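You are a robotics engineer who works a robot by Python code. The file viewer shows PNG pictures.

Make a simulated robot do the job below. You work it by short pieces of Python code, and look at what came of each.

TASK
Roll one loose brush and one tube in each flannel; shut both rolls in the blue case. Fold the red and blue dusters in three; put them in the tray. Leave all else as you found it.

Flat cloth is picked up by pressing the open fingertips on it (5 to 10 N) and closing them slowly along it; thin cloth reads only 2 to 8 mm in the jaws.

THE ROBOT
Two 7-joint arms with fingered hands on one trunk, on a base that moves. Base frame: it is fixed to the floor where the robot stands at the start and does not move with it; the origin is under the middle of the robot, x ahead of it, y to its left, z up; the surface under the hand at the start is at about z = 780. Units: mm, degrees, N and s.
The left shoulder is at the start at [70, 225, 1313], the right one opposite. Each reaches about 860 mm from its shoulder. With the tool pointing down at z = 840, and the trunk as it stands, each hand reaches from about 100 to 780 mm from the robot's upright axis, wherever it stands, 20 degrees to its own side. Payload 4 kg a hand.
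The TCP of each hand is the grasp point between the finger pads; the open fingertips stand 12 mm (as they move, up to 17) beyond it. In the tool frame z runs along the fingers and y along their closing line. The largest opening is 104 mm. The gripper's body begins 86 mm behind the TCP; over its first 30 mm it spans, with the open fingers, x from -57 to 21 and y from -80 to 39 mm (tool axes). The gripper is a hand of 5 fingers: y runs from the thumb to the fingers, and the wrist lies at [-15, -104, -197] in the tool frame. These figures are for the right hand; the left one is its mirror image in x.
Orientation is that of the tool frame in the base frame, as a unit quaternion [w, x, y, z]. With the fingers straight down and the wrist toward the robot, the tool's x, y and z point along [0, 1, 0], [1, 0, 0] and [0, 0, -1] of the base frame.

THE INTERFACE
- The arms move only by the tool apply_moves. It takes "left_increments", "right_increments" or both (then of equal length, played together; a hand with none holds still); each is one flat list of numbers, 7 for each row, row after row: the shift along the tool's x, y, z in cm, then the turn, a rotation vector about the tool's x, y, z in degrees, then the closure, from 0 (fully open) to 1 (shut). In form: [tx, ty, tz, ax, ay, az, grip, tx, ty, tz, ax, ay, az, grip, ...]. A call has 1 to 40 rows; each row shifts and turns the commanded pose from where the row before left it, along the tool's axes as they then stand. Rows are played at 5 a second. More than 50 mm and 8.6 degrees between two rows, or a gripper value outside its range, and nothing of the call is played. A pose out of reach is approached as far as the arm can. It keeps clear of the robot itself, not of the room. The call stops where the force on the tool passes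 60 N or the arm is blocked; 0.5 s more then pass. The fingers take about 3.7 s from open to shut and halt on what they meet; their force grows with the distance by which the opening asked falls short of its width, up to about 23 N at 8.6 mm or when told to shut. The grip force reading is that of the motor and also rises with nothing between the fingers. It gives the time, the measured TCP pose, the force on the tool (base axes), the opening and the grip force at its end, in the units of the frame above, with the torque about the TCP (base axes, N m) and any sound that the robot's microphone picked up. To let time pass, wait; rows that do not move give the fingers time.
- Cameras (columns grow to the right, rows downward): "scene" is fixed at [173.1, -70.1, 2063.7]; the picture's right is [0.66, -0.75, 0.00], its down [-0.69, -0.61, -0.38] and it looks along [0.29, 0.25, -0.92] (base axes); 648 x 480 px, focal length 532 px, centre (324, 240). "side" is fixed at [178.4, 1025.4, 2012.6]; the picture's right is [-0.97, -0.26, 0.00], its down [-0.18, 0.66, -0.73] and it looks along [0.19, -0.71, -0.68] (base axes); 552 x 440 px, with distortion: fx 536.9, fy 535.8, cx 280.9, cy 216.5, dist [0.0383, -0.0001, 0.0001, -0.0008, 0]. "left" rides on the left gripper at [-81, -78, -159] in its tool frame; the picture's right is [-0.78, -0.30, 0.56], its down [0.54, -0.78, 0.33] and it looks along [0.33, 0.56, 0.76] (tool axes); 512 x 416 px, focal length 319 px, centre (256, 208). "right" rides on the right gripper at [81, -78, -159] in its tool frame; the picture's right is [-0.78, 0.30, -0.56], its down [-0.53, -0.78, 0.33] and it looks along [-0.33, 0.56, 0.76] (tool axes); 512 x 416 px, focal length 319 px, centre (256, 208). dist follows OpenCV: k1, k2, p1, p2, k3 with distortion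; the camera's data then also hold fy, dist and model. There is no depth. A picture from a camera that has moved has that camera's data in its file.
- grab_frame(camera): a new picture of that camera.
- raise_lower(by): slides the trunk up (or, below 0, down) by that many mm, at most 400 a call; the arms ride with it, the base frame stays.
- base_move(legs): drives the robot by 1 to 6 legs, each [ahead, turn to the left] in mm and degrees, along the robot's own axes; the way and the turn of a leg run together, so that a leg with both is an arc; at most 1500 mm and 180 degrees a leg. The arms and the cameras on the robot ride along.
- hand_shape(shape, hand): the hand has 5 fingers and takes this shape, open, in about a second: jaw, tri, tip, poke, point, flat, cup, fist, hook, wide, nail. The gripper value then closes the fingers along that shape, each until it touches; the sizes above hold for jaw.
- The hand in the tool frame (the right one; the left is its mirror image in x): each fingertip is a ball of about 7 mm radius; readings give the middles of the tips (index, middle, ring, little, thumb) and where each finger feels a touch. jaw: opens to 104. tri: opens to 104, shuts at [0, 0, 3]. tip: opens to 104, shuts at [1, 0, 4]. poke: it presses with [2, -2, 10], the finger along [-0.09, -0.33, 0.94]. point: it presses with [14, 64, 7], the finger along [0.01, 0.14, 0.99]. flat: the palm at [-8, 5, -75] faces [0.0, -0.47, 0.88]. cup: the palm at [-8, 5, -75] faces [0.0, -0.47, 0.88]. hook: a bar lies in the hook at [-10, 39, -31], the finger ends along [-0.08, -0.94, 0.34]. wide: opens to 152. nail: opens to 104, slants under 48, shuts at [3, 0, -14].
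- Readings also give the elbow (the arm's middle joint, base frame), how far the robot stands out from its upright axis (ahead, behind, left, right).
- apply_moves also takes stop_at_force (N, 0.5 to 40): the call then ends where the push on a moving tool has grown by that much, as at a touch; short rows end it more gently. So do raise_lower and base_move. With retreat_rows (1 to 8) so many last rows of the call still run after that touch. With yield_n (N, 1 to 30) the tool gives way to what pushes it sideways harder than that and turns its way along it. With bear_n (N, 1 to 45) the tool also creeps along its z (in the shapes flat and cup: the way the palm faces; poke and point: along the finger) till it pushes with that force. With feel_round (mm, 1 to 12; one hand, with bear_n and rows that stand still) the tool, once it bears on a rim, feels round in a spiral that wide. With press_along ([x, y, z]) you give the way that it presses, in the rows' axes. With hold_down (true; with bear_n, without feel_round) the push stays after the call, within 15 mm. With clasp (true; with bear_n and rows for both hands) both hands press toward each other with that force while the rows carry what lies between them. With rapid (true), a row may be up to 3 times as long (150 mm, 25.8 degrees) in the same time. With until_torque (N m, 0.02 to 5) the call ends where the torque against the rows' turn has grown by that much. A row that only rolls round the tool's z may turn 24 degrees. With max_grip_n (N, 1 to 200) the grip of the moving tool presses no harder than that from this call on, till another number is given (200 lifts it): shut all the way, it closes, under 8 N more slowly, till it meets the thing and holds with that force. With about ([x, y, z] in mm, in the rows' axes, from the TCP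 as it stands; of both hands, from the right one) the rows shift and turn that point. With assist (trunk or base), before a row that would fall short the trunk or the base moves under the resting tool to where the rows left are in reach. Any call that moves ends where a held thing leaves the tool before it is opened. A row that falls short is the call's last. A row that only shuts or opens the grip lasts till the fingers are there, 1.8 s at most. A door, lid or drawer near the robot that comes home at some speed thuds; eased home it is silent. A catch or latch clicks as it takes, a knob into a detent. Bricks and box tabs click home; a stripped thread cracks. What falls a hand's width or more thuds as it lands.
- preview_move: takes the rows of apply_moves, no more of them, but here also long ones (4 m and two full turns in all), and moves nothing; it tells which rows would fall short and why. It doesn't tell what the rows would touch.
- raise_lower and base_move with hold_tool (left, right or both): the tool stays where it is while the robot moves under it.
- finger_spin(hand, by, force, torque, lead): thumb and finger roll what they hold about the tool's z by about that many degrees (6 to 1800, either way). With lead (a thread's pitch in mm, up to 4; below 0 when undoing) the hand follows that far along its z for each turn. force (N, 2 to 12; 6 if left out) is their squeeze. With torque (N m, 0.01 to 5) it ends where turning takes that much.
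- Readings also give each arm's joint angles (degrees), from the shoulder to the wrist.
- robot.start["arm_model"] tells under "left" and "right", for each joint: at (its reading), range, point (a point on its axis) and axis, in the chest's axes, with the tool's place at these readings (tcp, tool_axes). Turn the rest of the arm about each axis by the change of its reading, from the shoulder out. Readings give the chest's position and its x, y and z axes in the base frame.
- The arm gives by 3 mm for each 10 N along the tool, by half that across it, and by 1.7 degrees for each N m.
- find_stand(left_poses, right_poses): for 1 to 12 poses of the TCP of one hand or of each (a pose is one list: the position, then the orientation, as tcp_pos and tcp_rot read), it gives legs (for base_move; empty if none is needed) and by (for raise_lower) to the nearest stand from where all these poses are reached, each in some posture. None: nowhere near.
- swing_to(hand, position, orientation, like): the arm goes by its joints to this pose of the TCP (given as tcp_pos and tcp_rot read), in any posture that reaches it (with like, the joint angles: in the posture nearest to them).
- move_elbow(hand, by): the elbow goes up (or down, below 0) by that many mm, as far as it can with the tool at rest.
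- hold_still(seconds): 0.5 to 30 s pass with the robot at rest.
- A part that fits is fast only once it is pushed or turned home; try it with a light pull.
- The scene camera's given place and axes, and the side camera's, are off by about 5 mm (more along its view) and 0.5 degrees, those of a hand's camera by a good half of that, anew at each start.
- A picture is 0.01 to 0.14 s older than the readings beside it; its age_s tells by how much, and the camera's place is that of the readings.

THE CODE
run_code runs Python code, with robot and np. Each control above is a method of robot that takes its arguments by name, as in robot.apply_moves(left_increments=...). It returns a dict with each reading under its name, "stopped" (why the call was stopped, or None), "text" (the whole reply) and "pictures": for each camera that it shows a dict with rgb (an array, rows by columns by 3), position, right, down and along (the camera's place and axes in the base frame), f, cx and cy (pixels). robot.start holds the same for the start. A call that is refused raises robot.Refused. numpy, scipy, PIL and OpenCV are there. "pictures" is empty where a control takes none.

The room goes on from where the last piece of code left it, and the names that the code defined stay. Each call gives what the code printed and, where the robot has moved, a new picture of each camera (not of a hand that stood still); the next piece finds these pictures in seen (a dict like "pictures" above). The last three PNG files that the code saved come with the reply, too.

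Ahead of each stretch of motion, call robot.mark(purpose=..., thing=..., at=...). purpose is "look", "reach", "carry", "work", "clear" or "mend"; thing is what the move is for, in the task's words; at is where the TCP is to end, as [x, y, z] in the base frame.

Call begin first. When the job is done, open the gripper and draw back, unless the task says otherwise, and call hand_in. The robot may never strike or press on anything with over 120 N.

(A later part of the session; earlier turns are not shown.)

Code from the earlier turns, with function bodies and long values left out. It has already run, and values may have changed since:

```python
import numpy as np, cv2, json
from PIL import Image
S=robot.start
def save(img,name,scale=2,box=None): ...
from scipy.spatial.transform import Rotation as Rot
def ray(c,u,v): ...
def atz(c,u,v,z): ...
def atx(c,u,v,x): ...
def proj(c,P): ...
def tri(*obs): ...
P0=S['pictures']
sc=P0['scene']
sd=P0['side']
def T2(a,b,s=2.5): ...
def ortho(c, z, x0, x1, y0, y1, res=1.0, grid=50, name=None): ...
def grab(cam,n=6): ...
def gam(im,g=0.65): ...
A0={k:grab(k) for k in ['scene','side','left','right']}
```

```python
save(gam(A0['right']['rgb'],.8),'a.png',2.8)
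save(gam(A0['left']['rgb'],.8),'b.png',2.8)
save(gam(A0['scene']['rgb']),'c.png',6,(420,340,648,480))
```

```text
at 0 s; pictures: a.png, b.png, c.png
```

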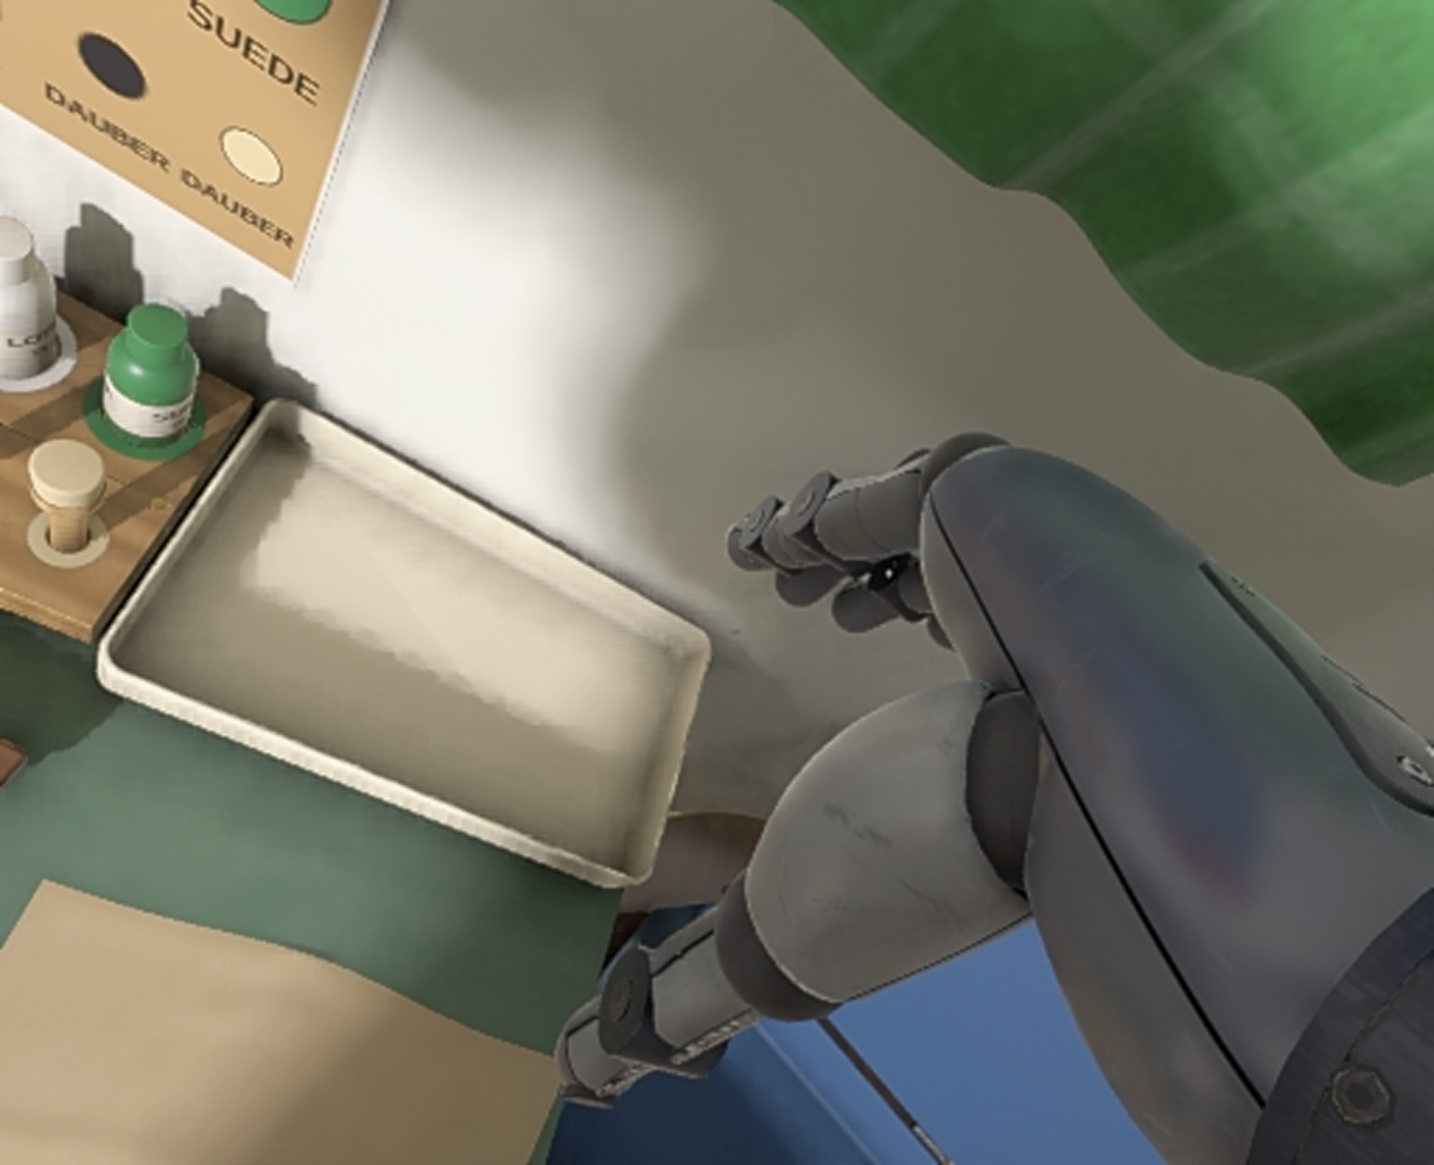

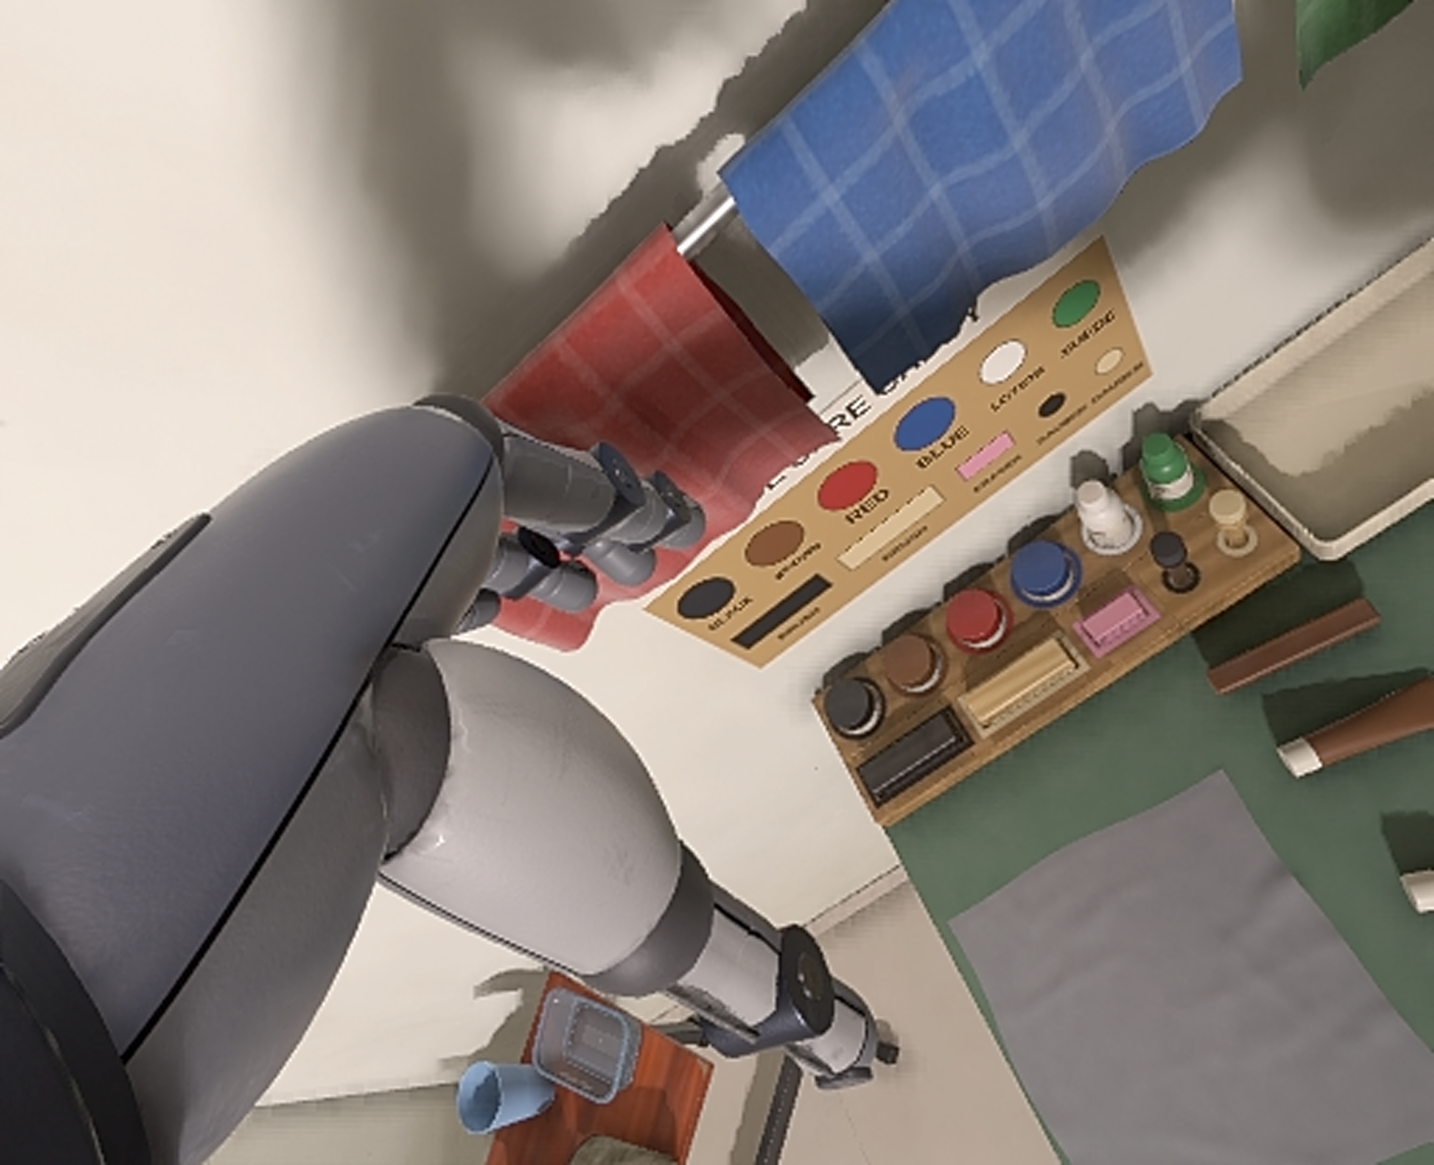

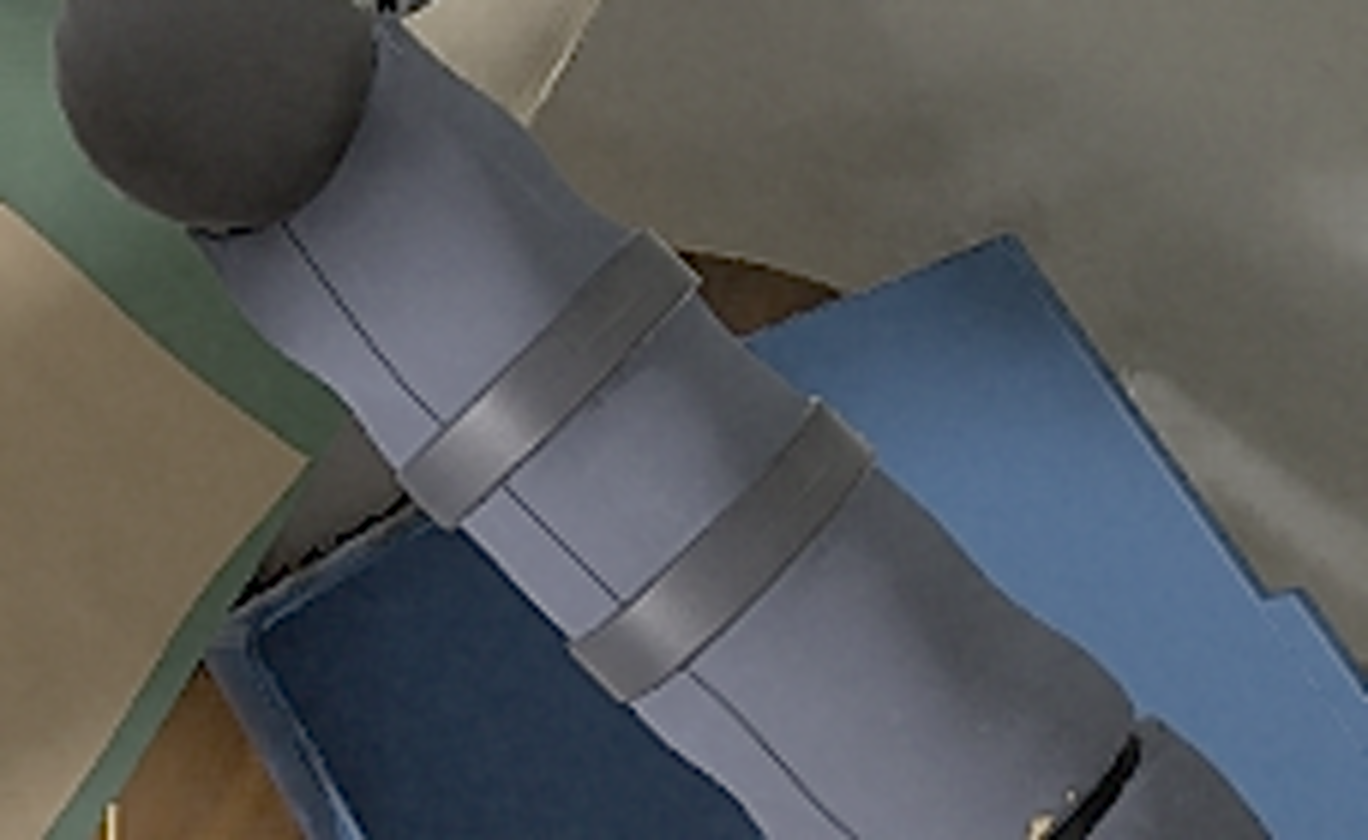

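```python
from scipy.spatial.transform import Slerp
from scipy.optimize import least_squares
AM=S['arm_model']
def q2R(q): return Rot.from_quat([q[1],q[2],q[3],q[0]])
def R2q(R):
    q=R.as_quat(); return [float(q[3]),float(q[0]),float(q[1]),float(q[2])]
DOWN=Rot.from_matrix(np.array([[0,1,0],[1,0,0],[0,0,-1.]]).T)
def ori(yaw=0,pitch=0,roll=0):
    # pitch>0: fingers point forward ; roll>0: fingers point to the left
    return Rot.from_euler('z',yaw,degrees=True)*Rot.from_euler('y',-pitch,degrees=True)*Rot.from_euler('x',roll,degrees=True)*DOWN
def fk(h,q):
    m=AM[h];R=np.eye(3);t=np.zeros(3);pts=[]
    for i in range(7):
        p=np.array(m['point'][i]);a=np.array(m['axis'][i]);a=a/np.linalg.norm(a)
        pts.append(R@p+t)
        Ri=Rot.from_rotvec(a*np.radians(q[i]-m['at'][i])).as_matrix()
        t=R@(p-Ri@p)+t;R=R@Ri
    return R@np.array(m['tcp'])+t,Rot.from_matrix(R@np.array(m['tool_axes']).T),np.array(pts)
def ik(h,p,R,base,q0,w=0.02):
    # base=(x,y,heading,chest z)
    B=Rot.from_euler('z',base[2],degrees=True);o=np.array([base[0],base[1],base[3]])
    pc=B.inv().apply(np.array(p)-o);Rc=B.inv()*R
    rg=np.array(AM[h]['range'])
    def f(q):
        a,b,_=fk(h,q);return np.r_[a-pc,(Rc.inv()*b).as_rotvec()*200,w*(q-q0)]
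    r=least_squares(f,np.clip(q0,rg[:,0]+1.1,rg[:,1]-1.1),bounds=(rg[:,0]+1,rg[:,1]-1))
    pts=B.apply(fk(h,r.x)[2])+o
    return r.x,np.linalg.norm(r.fun[:6]),pts
LAST=dict(S);GR={'left':0.0,'right':0.0}
def cur(h): return np.array(LAST[h+'_tcp_pos'],float),q2R(LAST[h+'_tcp_rot'])
def upd(r,show=True):
    for k,v in r.items():
        if k!='pictures': LAST[k]=v
    if show: print(r['text'])
    return r
def brief(r,hs=('left','right')):
    print('t',r.get('t'),'stopped',r['stopped'])
    for h in hs:
        if h+'_tcp_pos' in r: print(' ',h,r[h+'_tcp_pos'],'F',r[h+'_wrist_force'],'gap',r[h+'_finger_gap'],'gf',r[h+'_gripper_force'],'q',r[h+'_joint angles'])
def to_rows(h,poses,start=None):
    p,R=start if start is not None else cur(h);out=[]
    for (p2,R2,g) in poses:
        d=R.inv().apply(np.array(p2)-p)/10;a=np.degrees((R.inv()*R2).as_rotvec())
        out+=[*map(float,d),*map(float,a),float(np.clip(g,0,1))];p,R=np.array(p2,float),R2
    return out
def c2(c,u,v,box,s): return (c,box[0]+(u+.5)/s-.5,box[1]+(v+.5)/s-.5)
b1=(240,265);b2=(230,260)
for n,a,b in [('brown brush top L near',(628,165),(217,455)),('brown brush L far',(665,122),(160,435)),('brown brush R near',(897,410),(325,178)),('brown brush R far',(937,372),(280,168)),
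 ('black brush L near',(97,785),(1003,597)),('black brush L far',(145,750),(953,572)),('black brush R near',(298,1133),(1160,340)),('black brush R far',(345,1100),(1115,318)),
 ('brown tail near',(735,610),(553,262)),('brown tail far',(808,540),(462,237)),('black tail near',(492,932),(915,315)),('black tail far',(577,868),(825,278)),
 ('brown cap end',(517,333),(420,483)),('black cap end',(322,607),(750,520))]:
    print(n,*tri(c2(sc,*a,b1,7),c2(sd,*b,b2,8)))
for uv in [(552,439),(552,300),(552,200),(480,200)]: print(uv,atz(sd,*uv,0))
for uv in [(0,479),(0,300),(100,479)]: print(uv,atz(sc,*uv,0))
for h in ['left','right']: print(fk(h,AM[h]['at'])[2])
```

```text
brown brush top L near [474.5 181.1 810.2] [2.7, 2.7]
brown brush L far [494.4 180.9 814.2] [2.3, 2.3]
brown brush R near [470.6  54.4 811.5] [1.4, 1.4]
brown brush R far [489.2  52.7 810.1] [2.5, 2.5]
black brush L near [202.  171.3 812.8] [0.8, 0.8]
black brush L far [220.1 167.  814.5] [0.3, 0.3]
black brush R near [166.4  48.2 809.1] [0.3, 0.3]
black brush R far [183.3  43.6 810.4] [0.0, 0.0]
brown tail near [385.5  53.7 789.8] [1.8, 1.8]
brown tail far [420.4  50.5 789.3] [1.7, 1.7]
black tail near [253.3  44.8 790.9] [0.6, 0.6]
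black tail far [287.3  37.3 791.8] [0.4, 0.4]
brown cap end [405. 171. 805.] [2.4, 2.4]
black cap end [292.1 157.1 805. ] [1.4, 1.4]
(552, 439) [-569.  -137.9    0. ]
(552, 300) [-637.8 -837.7    0. ]
(552, 200) [ -707.9 -1592.8     0. ]
(480, 200) [ -319.5 -1489.9    -0. ]
(0, 479) [-627.4  752.3    0. ]
(0, 300) [-237.7 1301.     0. ]
(100, 479) [-393.2  487.1    0. ]
[[ 69.8 154.9   0.1]
 [ 69.8 224.9   0.1]
 [ 56.9 305.3  56.4]
 [ 39.  485.1 201.7]
 [102.2 434.6 262.5]
 [232.9 300.3 359. ]
 [266.  300.3 315. ]]
[[  69.8 -155.1    0.1]
 [  69.8 -225.1    0.1]
 [ 145.2 -287.4   15.3]
 [ 333.9 -417.5   50. ]
 [ 366.7 -322.3   40.3]
 [ 394.3 -114.8   15.1]
 [ 427.4 -114.8  -28.8]]
at 0 s; pictures: none, as the robot has not moved
```

```python
def px(u,v,s,box=(0,0)): return (box[0]+(u+.5)/s-.5,box[1]+(v+.5)/s-.5)
OBS=[] # (point name, camera kind, picture, uv)
def add(n,**kw):
    for k,uv in kw.items():
        s=2.5 if k in('scene','side') else 2.8
        OBS.append((n,k,P0[k],px(*uv,s)))
add('T_gfr',scene=(765,742),side=(678,838),left=(1222,770))
add('T_gnr',scene=(586,966),side=(926,878))
add('T_gfl',scene=(560,586),side=(617,1078),left=(947,918))
add('T_tfl',scene=(935,855),side=(703,700),right=(43,879))
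add('T_tnl',scene=(761,1096),side=(929,731))
add('T_tfr',scene=(1177,1043),side=(742,548))
add('pbl',scene=(703,342),side=(322,972),left=(762,667))
add('pbr',scene=(1072,575),side=(468,625),left=(1152,372),right=(293,281))
add('pdb',scene=(1004,503),side=(441,638),left=(1051,405),right=(112,65))
add('pdt',scene=(1055,535),side=(457,606),left=(1109,361),right=(252,156))
add('gcap',scene=(1007,603),side=(502,661),left=(1157,447),right=(157,324))
add('wcap',scene=(953,564),side=(487,703),left=(1092,493))
add('tdau',scene=(966,669),side=(570,668),left=(1227,503),right=(66,463))
add('bdau',scene=(919,637),side=(559,707),left=(1167,546))
add('redbr',scene=(830,338),left=(838,440))
add('bluebr',scene=(1150,520),left=(1240,80))
add('redtr',scene=(868,171),left=(668,226))
add('bluetl',scene=(908,194),left=(721,172))
CORR={k:np.zeros(6) for k in ['scene','side','left','right']}
def fix(c,k,x=None):
    x=CORR[k] if x is None else x
    M=np.array([c['right'],c['down'],c['along']],float).T
    U,_,Vt=np.linalg.svd(M);M=U@Vt
    M2=M@Rot.from_rotvec(np.radians(x[3:])).as_matrix()
    d=dict(c);d['position']=np.array(c['position'])+M@x[:3];d['right'],d['down'],d['along']=M2.T
    return d
KNOWN={}
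def BA(ztab=781.5,zsig=4):
    ks=list(CORR);names=sorted({o[0] for o in OBS if o[0] not in KNOWN})
    X0=[tri(*[(fix(o[2],o[1]),*o[3]) for o in OBS if o[0]==n])[0] for n in names]
    def f(x):
        C={k:x[6*i:6*i+6] for i,k in enumerate(ks)};Pn=dict(zip(names,x[25:].reshape(-1,3)));Pn.update(KNOWN)
        r=[]
        for n,k,c,uv in OBS: r+=list((proj(fix(c,k,C[k]),Pn[n])[0]-uv)/0.5)
        for k in ks:
            s=1 if k in('scene','side') else .55
            r+=list(C[k]/(s*np.array([3,3,6,.35,.35,.35])))
        for n in names:
            if n.startswith('T_'): r.append((Pn[n][2]-x[24])/1.0)
        r.append((x[24]-ztab)/zsig)
        return np.array(r)
    r=least_squares(f,np.r_[np.concatenate([CORR[k] for k in ks]),ztab,np.ravel(X0)],loss='soft_l1')
    for i,k in enumerate(ks): CORR[k]=r.x[6*i:6*i+6];print(k,np.round(CORR[k],2).tolist())
    print('ztab',r.x[24])
    e=r.fun[:2*len(OBS)].reshape(-1,2)*.5
    print('rms',np.sqrt((e**2).mean()),[(o[0],o[1],np.round(x,1).tolist()) for o,x in zip(OBS,e) if np.abs(x).max()>0.9])
    return dict(zip(names,r.x[25:].reshape(-1,3)))
PT=BA()
for n,p in PT.items(): print(n,p)
# check with the fingertips
ims=[]
for k in ['scene','side']:
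    c=fix(A0[k],k);s=4;im=cv2.resize(gam(c['rgb']),None,fx=s,fy=s,interpolation=cv2.INTER_CUBIC)
    for h in ['left','right']:
        p,R=cur(h)
        for t in LAST[h+'_fingertips']:
            u,v=proj(c,p+R.apply(t))[0];cv2.circle(im,(int((u+.5)*s),int((v+.5)*s)),3,(255,0,0),-1)
    ims.append(im)
Image.fromarray(ims[0][200:1400,500:2100]).save('a.png');Image.fromarray(ims[1][350:800,900:1500]).resize((1200,900)).save('b.png')
```

```text
scene [1.22, 8.36, 17.35, -0.04, 0.08, -0.06]
side [-0.9, 0.27, -0.82, 0.02, 0.0, 0.08]
left [-0.43, -0.11, -1.17, -0.06, 0.18, 0.04]
right [0.04, -0.33, -3.05, 0.13, 0.0, -0.04]
ztab 779.5691095755822
rms 0.28545946862153465 [('pdb', 'left', [0.9, -0.2])]
T_gfl [409.7 480.5 779.5]
T_gfr [425.  208.7 779.5]
T_gnr [157.5 189.  779.4]
T_tfl [449.8  12.8 779.7]
T_tfr [ 464.5 -259.7  779.4]
T_tnl [181.3  -8.5 779.8]
bdau [576.4 146.5 882.7]
bluebr [ 623.5   17.8 1233. ]
bluetl [ 615.9  239.2 1393.4]
gcap [656.5 105.7 889.8]
pbl [670.  509.8 905. ]
pbr [709.9  75.  903.8]
pdb [698.1 156.4 967.1]
pdt [704.4 103.1 964.8]
redbr [ 596.   281.2 1219.2]
redtr [ 616.2  271.6 1389.8]
tdau [580.7  93.  886.9]
wcap [650.6 168.5 891.5]
at 0 s; pictures: a.png, b.png
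```

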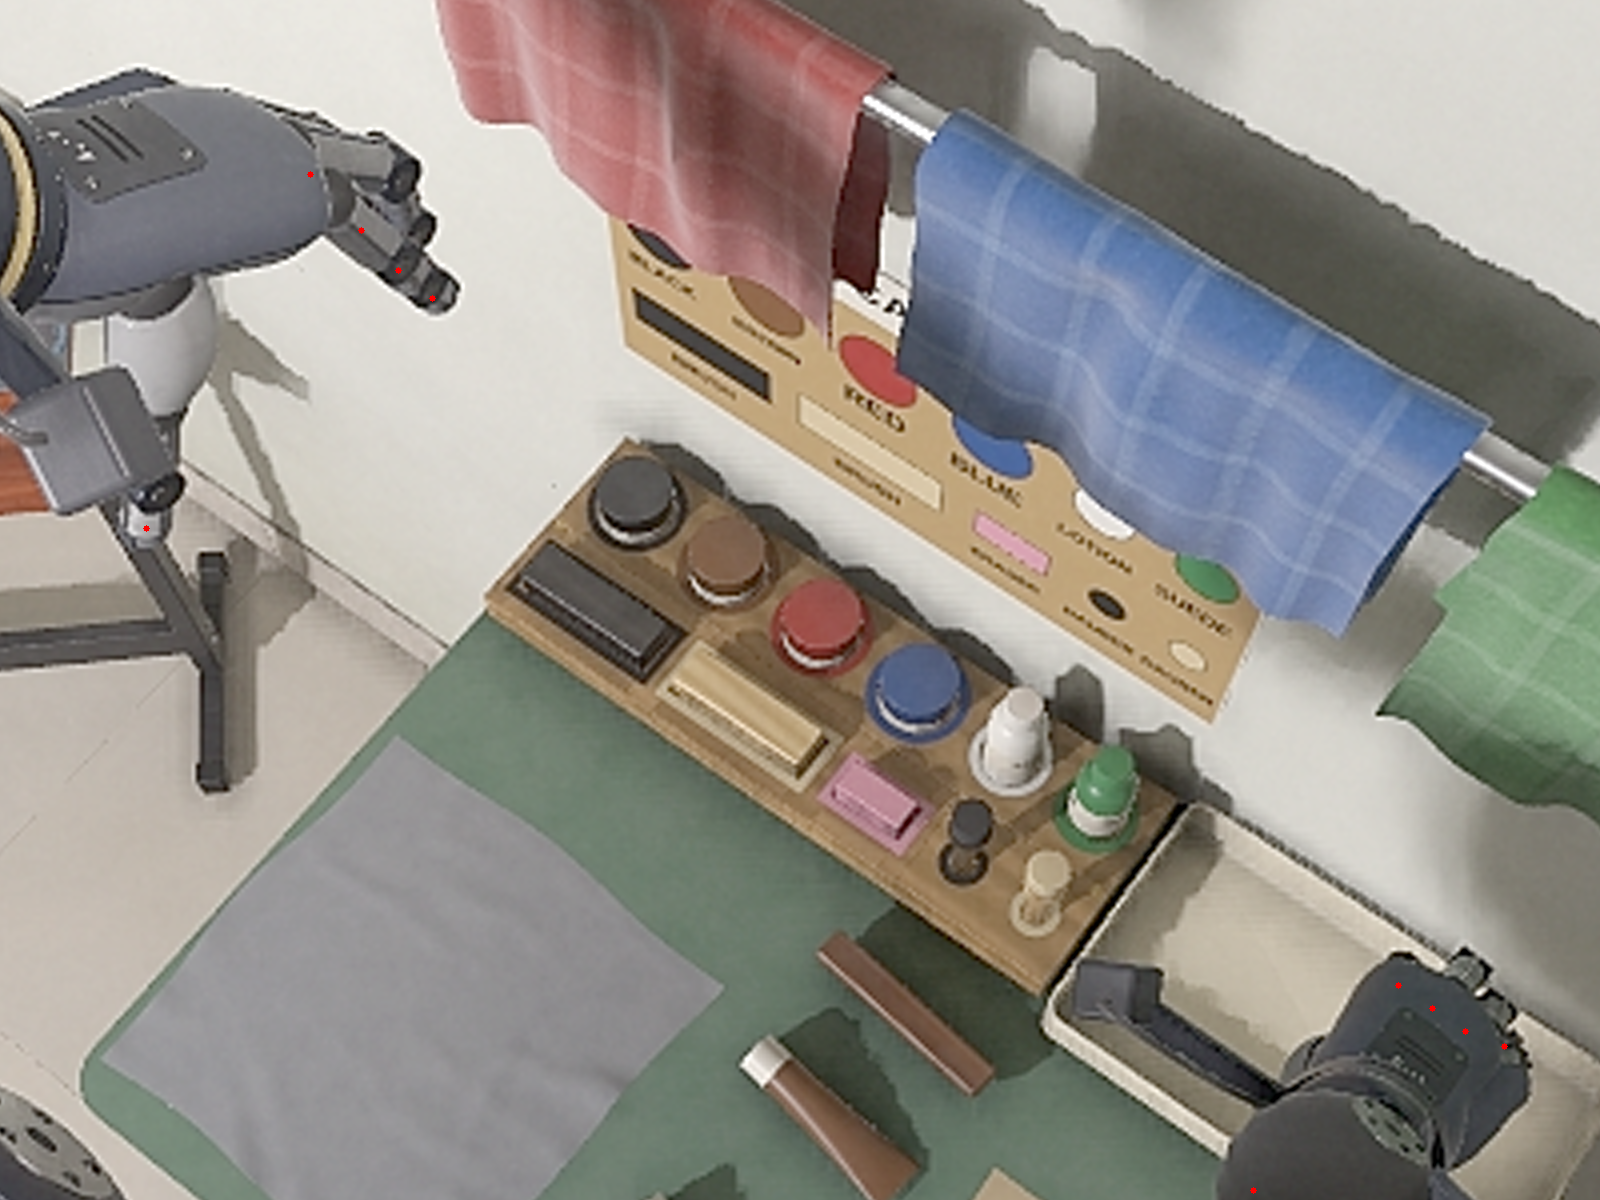

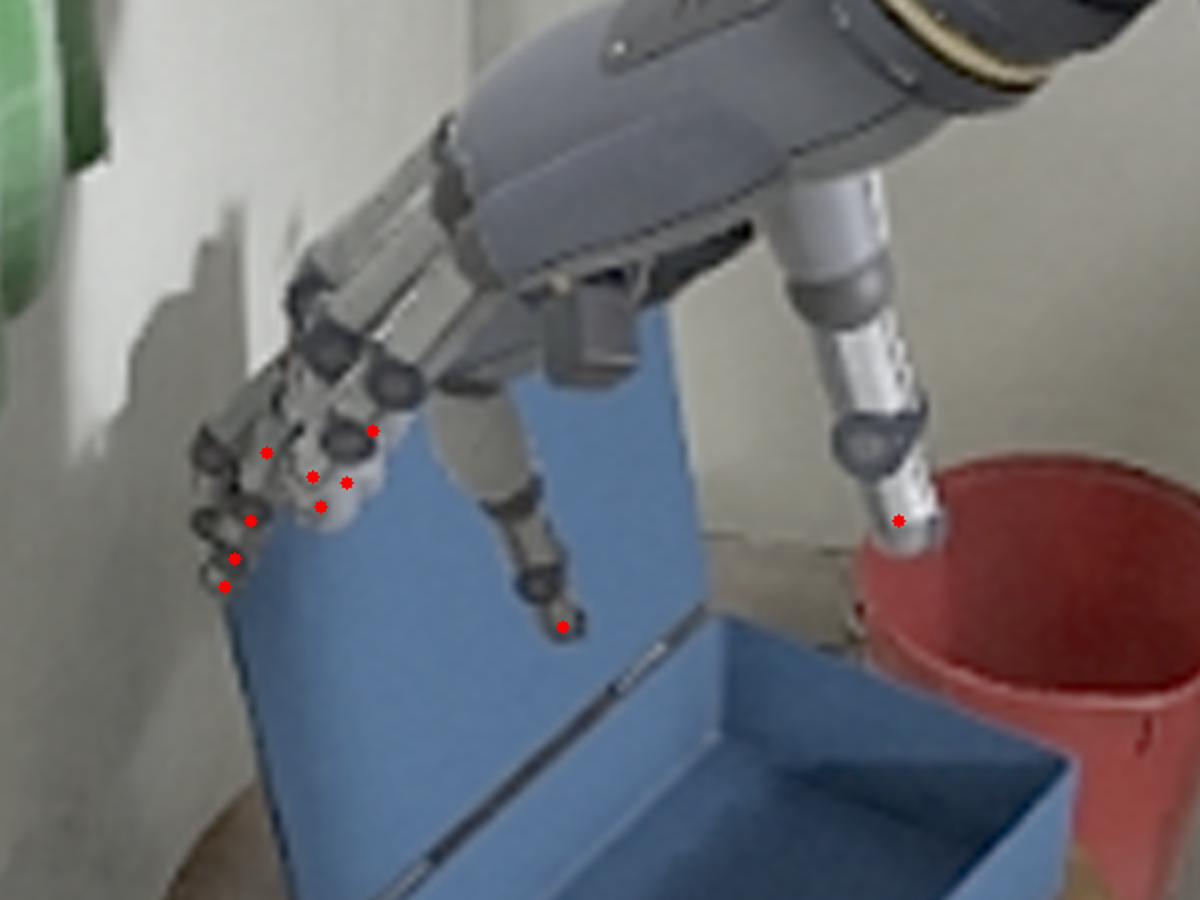

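```python
SC=fix(A0['scene'],'scene');SD=fix(A0['side'],'side')
IT={}
for n,a,b in [('bnLn',(628,165),(217,455)),('bnLf',(665,122),(160,435)),('bnRn',(897,410),(325,178)),('bnRf',(937,372),(280,168)),
 ('bkLn',(97,785),(1003,597)),('bkLf',(145,750),(953,572)),('bkRn',(298,1133),(1160,340)),('bkRf',(345,1100),(1115,318)),
 ('bn tail n',(735,610),(553,262)),('bn tail f',(808,540),(462,237)),('bk tail n',(492,932),(915,315)),('bk tail f',(577,868),(825,278)),
 ('bn cap',(517,333),(420,483)),('bk cap',(322,607),(750,520))]:
    IT[n],e=tri(c2(SC,*a,b1,7),c2(SD,*b,b2,8));print(n,IT[n],e)
ortho(SC,780,100,600,-320,540,0.55,name='o1.png');
qL=np.array([0,40,-30,90,0,0,0.]);qR=qL.copy()
rng=np.random.default_rng(0)
def sols(h,p,R,base,n=25):
    rg=np.array(AM[h]['range']);out=[]
    for i in range(n):
        q,e,pts=ik(h,p,R,base,rng.uniform(rg[:,0],rg[:,1]),w=0.001)
        if e<1: out.append((q,pts[3]))
    return out
for h,p in [('left',(280,110,800)),('right',(400,110,800))]:
    print(h)
    for q,e in sorted(sols(h,p,ori(0),(-150,110,5,1313)),key=lambda s:s[0][1]): print(q,e)
```

```text
bnLn [475.2 175.4 801.6] [0.1, 0.1]
bnLf [495.1 175.2 805.6] [0.5, 0.5]
bnRn [470.8  49.5 805.1] [1.1, 1.1]
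bnRf [489.3  47.8 803.7] [0.1, 0.1]
bkLn [202.9 165.4 804. ] [1.2, 1.2]
bkLf [220.9 161.2 805.9] [0.9, 0.9]
bkRn [167.3  43.2 802.5] [0.4, 0.4]
bkRf [184.1  38.7 803.9] [0.2, 0.2]
bn tail n [385.9  48.7 783.3] [0.0, 0.0]
bn tail f [420.7  45.6 782.9] [0.3, 0.3]
bk tail n [254.   39.9 784.4] [0.1, 0.1]
bk tail f [287.9  32.5 785.5] [0.6, 0.6]
bn cap [405.7 165.2 796.5] [0.3, 0.3]
bk cap [292.8 151.3 796.6] [0.3, 0.3]
left
[-10.2 -22.  -21.6  92.6 -34.2 -55.   17. ] [-123.8  207.1 1011.4]
[ -10.2  -22.   -21.6   92.6  145.8   55.  -163. ] [-123.7  207.1 1011.4]
[-10.2 -22.  -21.6  92.6 -34.2 -55.   17. ] [-123.8  207.1 1011.4]
[  81.4   -9.6 -146.    92.6 -148.7   59.4  -40.9] [ 221.9  301.8 1248.4]
[  79.2   -6.5 -142.5   92.6   29.7  -61.4  135.1] [ 220.7  318.3 1236.2]
[  1.9  -2.8 -42.2  92.6 -24.1 -66.8  40.9] [-71.5 312.9 984.9]
[  2.   -2.8 -42.3  92.6 -24.1 -66.9  40.9] [-71.3 313.2 984.9]
[  2.7  -2.  -43.3  92.6 -23.5 -67.3  42.1] [-67.8 317.8 984.8]
[  66.9    5.3 -125.1   92.6 -159.2   69.2  -62.9] [ 196.6  380.4 1172.8]
[  11.2    5.3  -55.    92.6  163.    71.4 -126.1] [-26.4 360.9 991.5]
[  61.4    8.7 -117.9   92.6 -163.    71.4  -69.8] [ 180.2  396.9 1147.3]
[  61.4    8.7 -117.9   92.6 -163.    71.4  -69.8] [ 180.2  396.9 1147.3]
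[  61.4    8.7 -117.9   92.6 -163.    71.4  -69.8] [ 180.2  396.9 1147.3]
[ 23.5  11.6 -70.8  92.7  -8.2 -74.6  68.7] [  31.5  399.7 1015.7]
right
[   8.7  -22.    -3.7   79.5  149.8   54.3 -164.8] [  -5.9   22.  1014.3]
[  9.8 -14.7 -12.7  79.5 -25.8 -58.   23.5] [   4.7  -14.1 1003.1]
[ 10.  -14.1 -13.5  79.5 -25.4 -58.3  24.3] [   5.9  -17.2 1002.4]
[  81.4    3.  -143.1   79.5 -144.3   47.8  -52.3] [ 262.4  -85.2 1248. ]
[  78.5    6.5 -137.    79.5   33.6  -50.6  122.4] [ 259.8 -104.3 1232.8]
[  75.2    9.7 -130.8   79.5   31.3  -53.2  117.2] [ 255.  -121.3 1216.5]
[  72.1   12.1 -125.3   79.5 -150.8   55.2  -67.1] [ 249.2 -134.2 1201.6]
[  70.2   13.3 -122.1   79.5   27.9  -56.4  110.4] [ 245.3 -141.  1192.9]
[ 30.5  14.  -60.   79.5  -0.1 -66.8  64.9] [ 117.3 -156.  1038.8]
[ 35.7  16.5 -68.4  79.5   4.2 -66.6  71.4] [ 138.8 -166.6 1056.2]
[  62.3   17.  -109.4   79.5   22.6  -60.2  100.9] [ 226.1 -161.5 1158. ]
[ 37.2  17.  -70.7  79.5   5.3 -66.5  73.1] [ 144.4 -168.7 1061.2]
[ 45.5  18.8 -83.6  79.5  11.4 -65.2  82.5] [ 174.9 -175.3 1091.4]
at 0 s; pictures: o1.png
```

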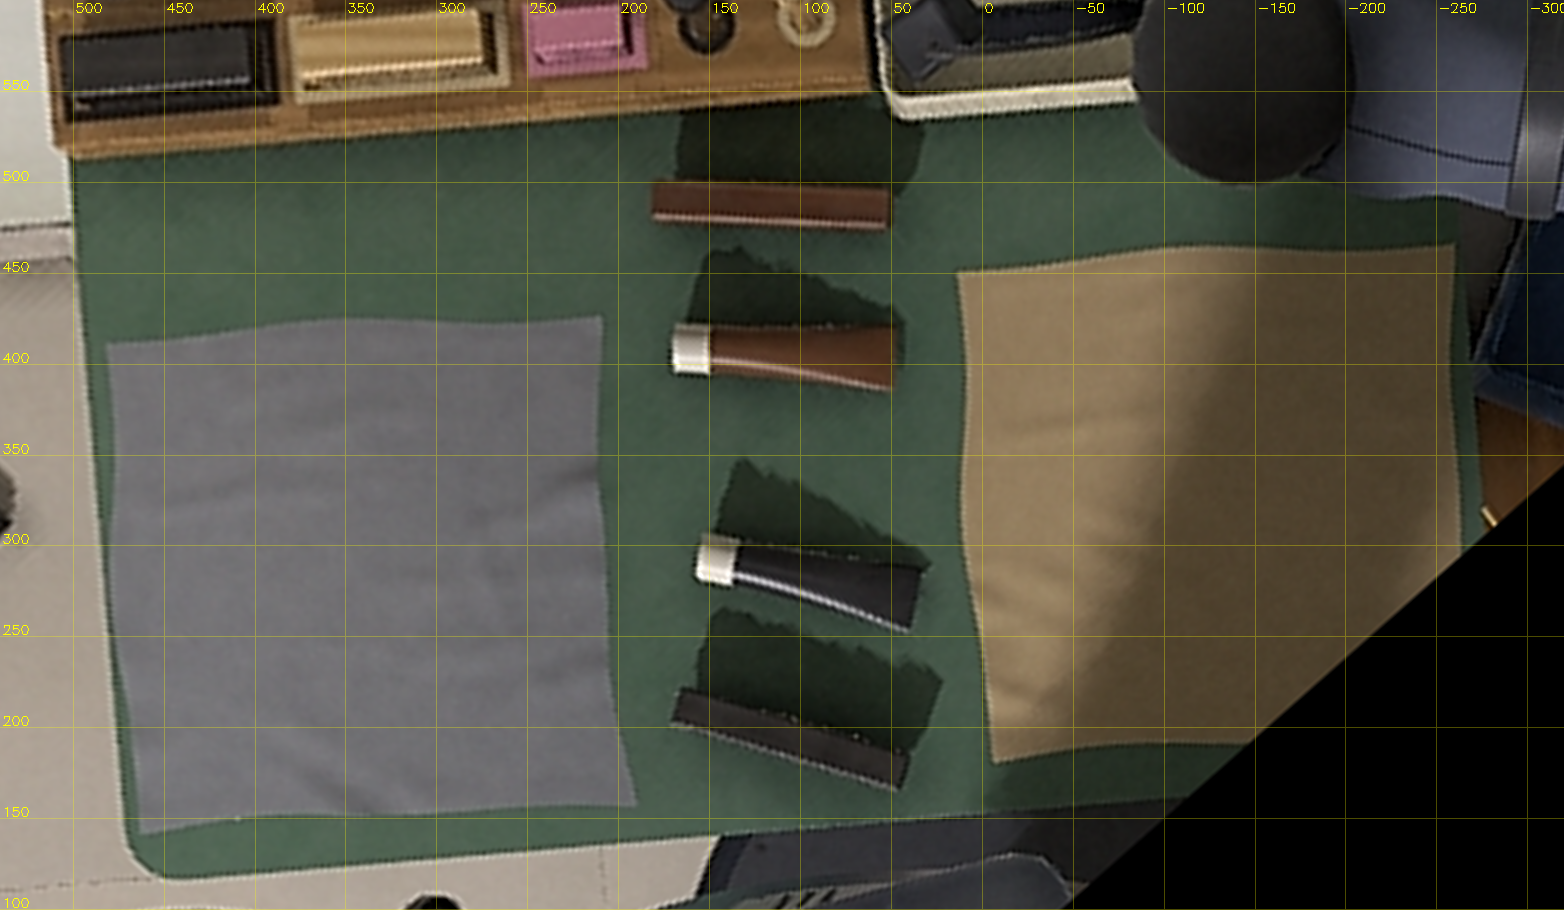

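```python
def endpose(legs,st=(0,0,0)):
    x,y,h=st
    for s,t in legs:
        for i in range(100):
            hm=np.radians(h+t/200);x+=s/100*np.cos(hm);y+=s/100*np.sin(hm);h+=t/100
    return x,y,h
legs=[[-88,-70],[-90,74]]
print(endpose(legs))
robot.mark(purpose='reach',thing='the tubes and flannels',at=[400,-100,1131])
r=upd(robot.base_move(legs=legs))
```

```text
(np.float64(-138.02851821061097), np.float64(93.07518859463745), 3.999999999999888)
t: 7.1
left_tcp_pos: [179.7, 401.8, 1474.4]
left_tcp_rot: [0.001, 0.681, 0.732, -0.002]
left_wrist_force: [-1.1, 1.3, 0.0]
left_wrist_torque: [-0.15, -0.17, -0.13]
left_finger_gap: 103.5
left_gripper_force: 0.1
left_shape: jaw
left_fingertips: [[-6.2, 57.7, 3.0], [11.2, 59.0, 5.4], [27.8, 59.9, -0.2], [42.8, 56.9, -19.0], [-0.2, -59.2, 2.0]]
left_joint angles: [12.9, 125.7, 41.3, 109.8, 124.4, -89.6, 40.0]
left_elbow: [-131.0, 581.0, 1515.0]
right_tcp_pos: [367.3, 29.2, 1131.3]
right_tcp_rot: [0.0, 0.683, 0.73, 0.0]
right_wrist_force: [-0.5, 0.6, -0.4]
right_wrist_torque: [-0.2, 0.02, -0.05]
right_finger_gap: 103.8
right_gripper_force: 0.1
right_shape: jaw
right_fingertips: [[6.6, 57.6, 3.2], [-10.8, 59.4, 4.1], [-27.6, 58.3, -0.4], [-42.8, 56.5, -19.0], [0.3, -59.2, 2.2]]
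right_joint angles: [101.4, 39.0, -99.7, 122.5, -121.1, 80.0, -91.8]
right_elbow: [225.0, -298.9, 1363.0]
trunk travel left (down, up): [-808.0, 132.0]
robot x, y, heading: [-140.7, 91.5, 3.9]
stands out: [580.0, 270.0, 570.0, 480.0]
chest position: [-137.2, 94.6, 1313.3]
chest axes: [[0.9977, 0.0677, 0.0003], [-0.0677, 0.9977, -0.0002], [-0.0003, 0.0001, 1.0]]
at 7 s; pictures: scene, right, left, side
```

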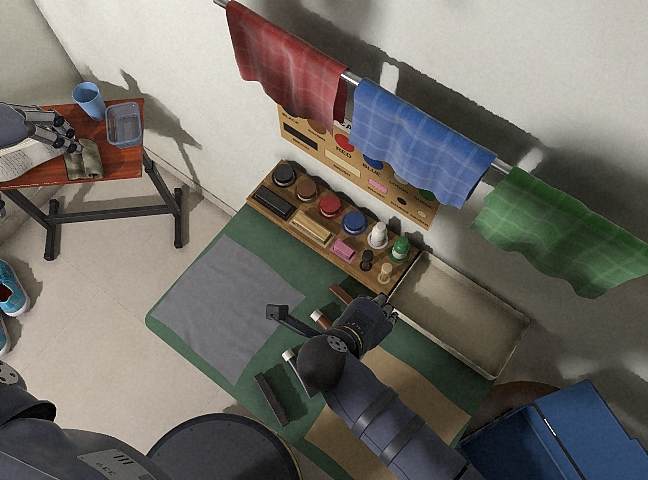

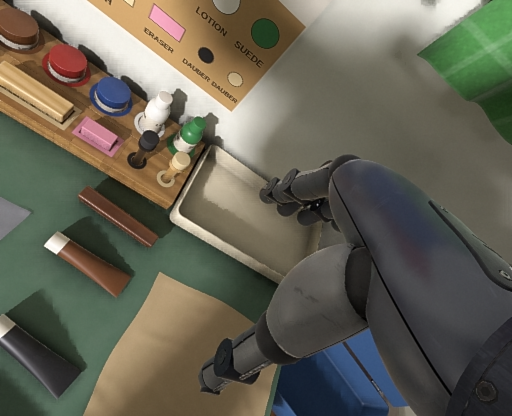

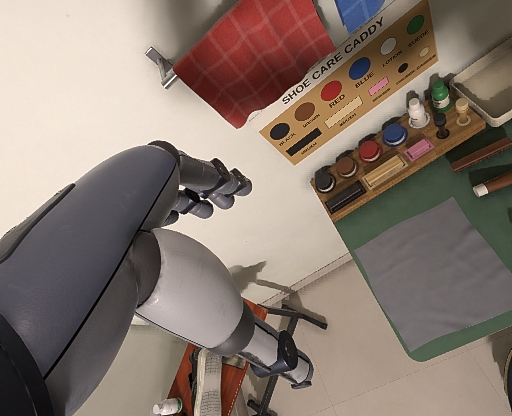

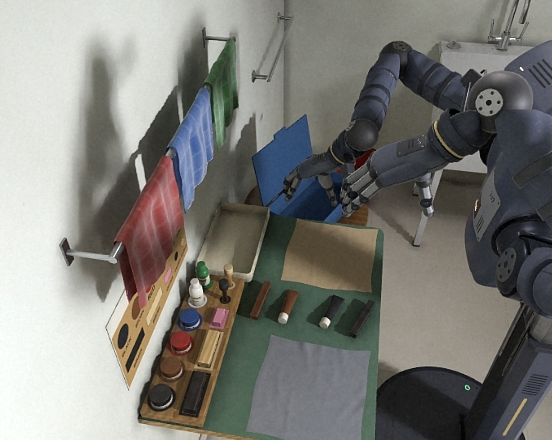

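```python
A1={k:grab(k) for k in ['scene','side','left','right']}
save(gam(A1['scene']['rgb']),'a.png',6,(440,340,648,480))
save(gam(A1['side']['rgb']),'b.png',7,(230,100,400,250))
save(gam(A1['left']['rgb'],.8),'c.png',4,(120,0,440,200))
def basenow():
    c=LAST['chest position'];return (c[0],c[1],LAST['robot x, y, heading'][2],c[2])
for h,p,R in [('left',(283,98,900),ori(-10.7)),('right',(405,120,900),ori(-1)),('left',(265,340,950),ori(0))]:
  for cz in (1313,1250):
    b=basenow();b=(*b[:3],cz)
    q,e,pts=ik(h,p,R,b,np.array([35,25,-65,95,0,-70,70.]));print(h,cz,q,round(e,1),pts[3])
```

```text
left 1313 [ 33.8  19.1 -73.5 111.8   5.4 -84.4  62.7] 0.0 [  92.2  425.7 1051.9]
left 1250 [ 38.7  17.9 -70.4 118.6  11.1 -94.   61.7] 0.0 [ 116.3  421.1 1004.8]
right 1313 [ 39.8  13.8 -64.1  91.9   7.4 -83.4  67.3] 0.0 [ 165.9 -171.8 1069.1]
right 1250 [ 44.2  14.  -61.5  98.4  11.6 -92.1  65.4] 0.0 [ 184.3 -171.9 1024. ]
left 1313 [ 30.9  62.6 -61.6 132.3  20.9 -70.1  66.9] 0.0 [  -8.3  614.4 1174.4]
left 1250 [ 36.6  64.4 -56.  138.3  31.5 -77.6  64.5] 0.0 [   0.2  620.5 1130.5]
at 7 s; pictures: a.png, b.png, c.png
```

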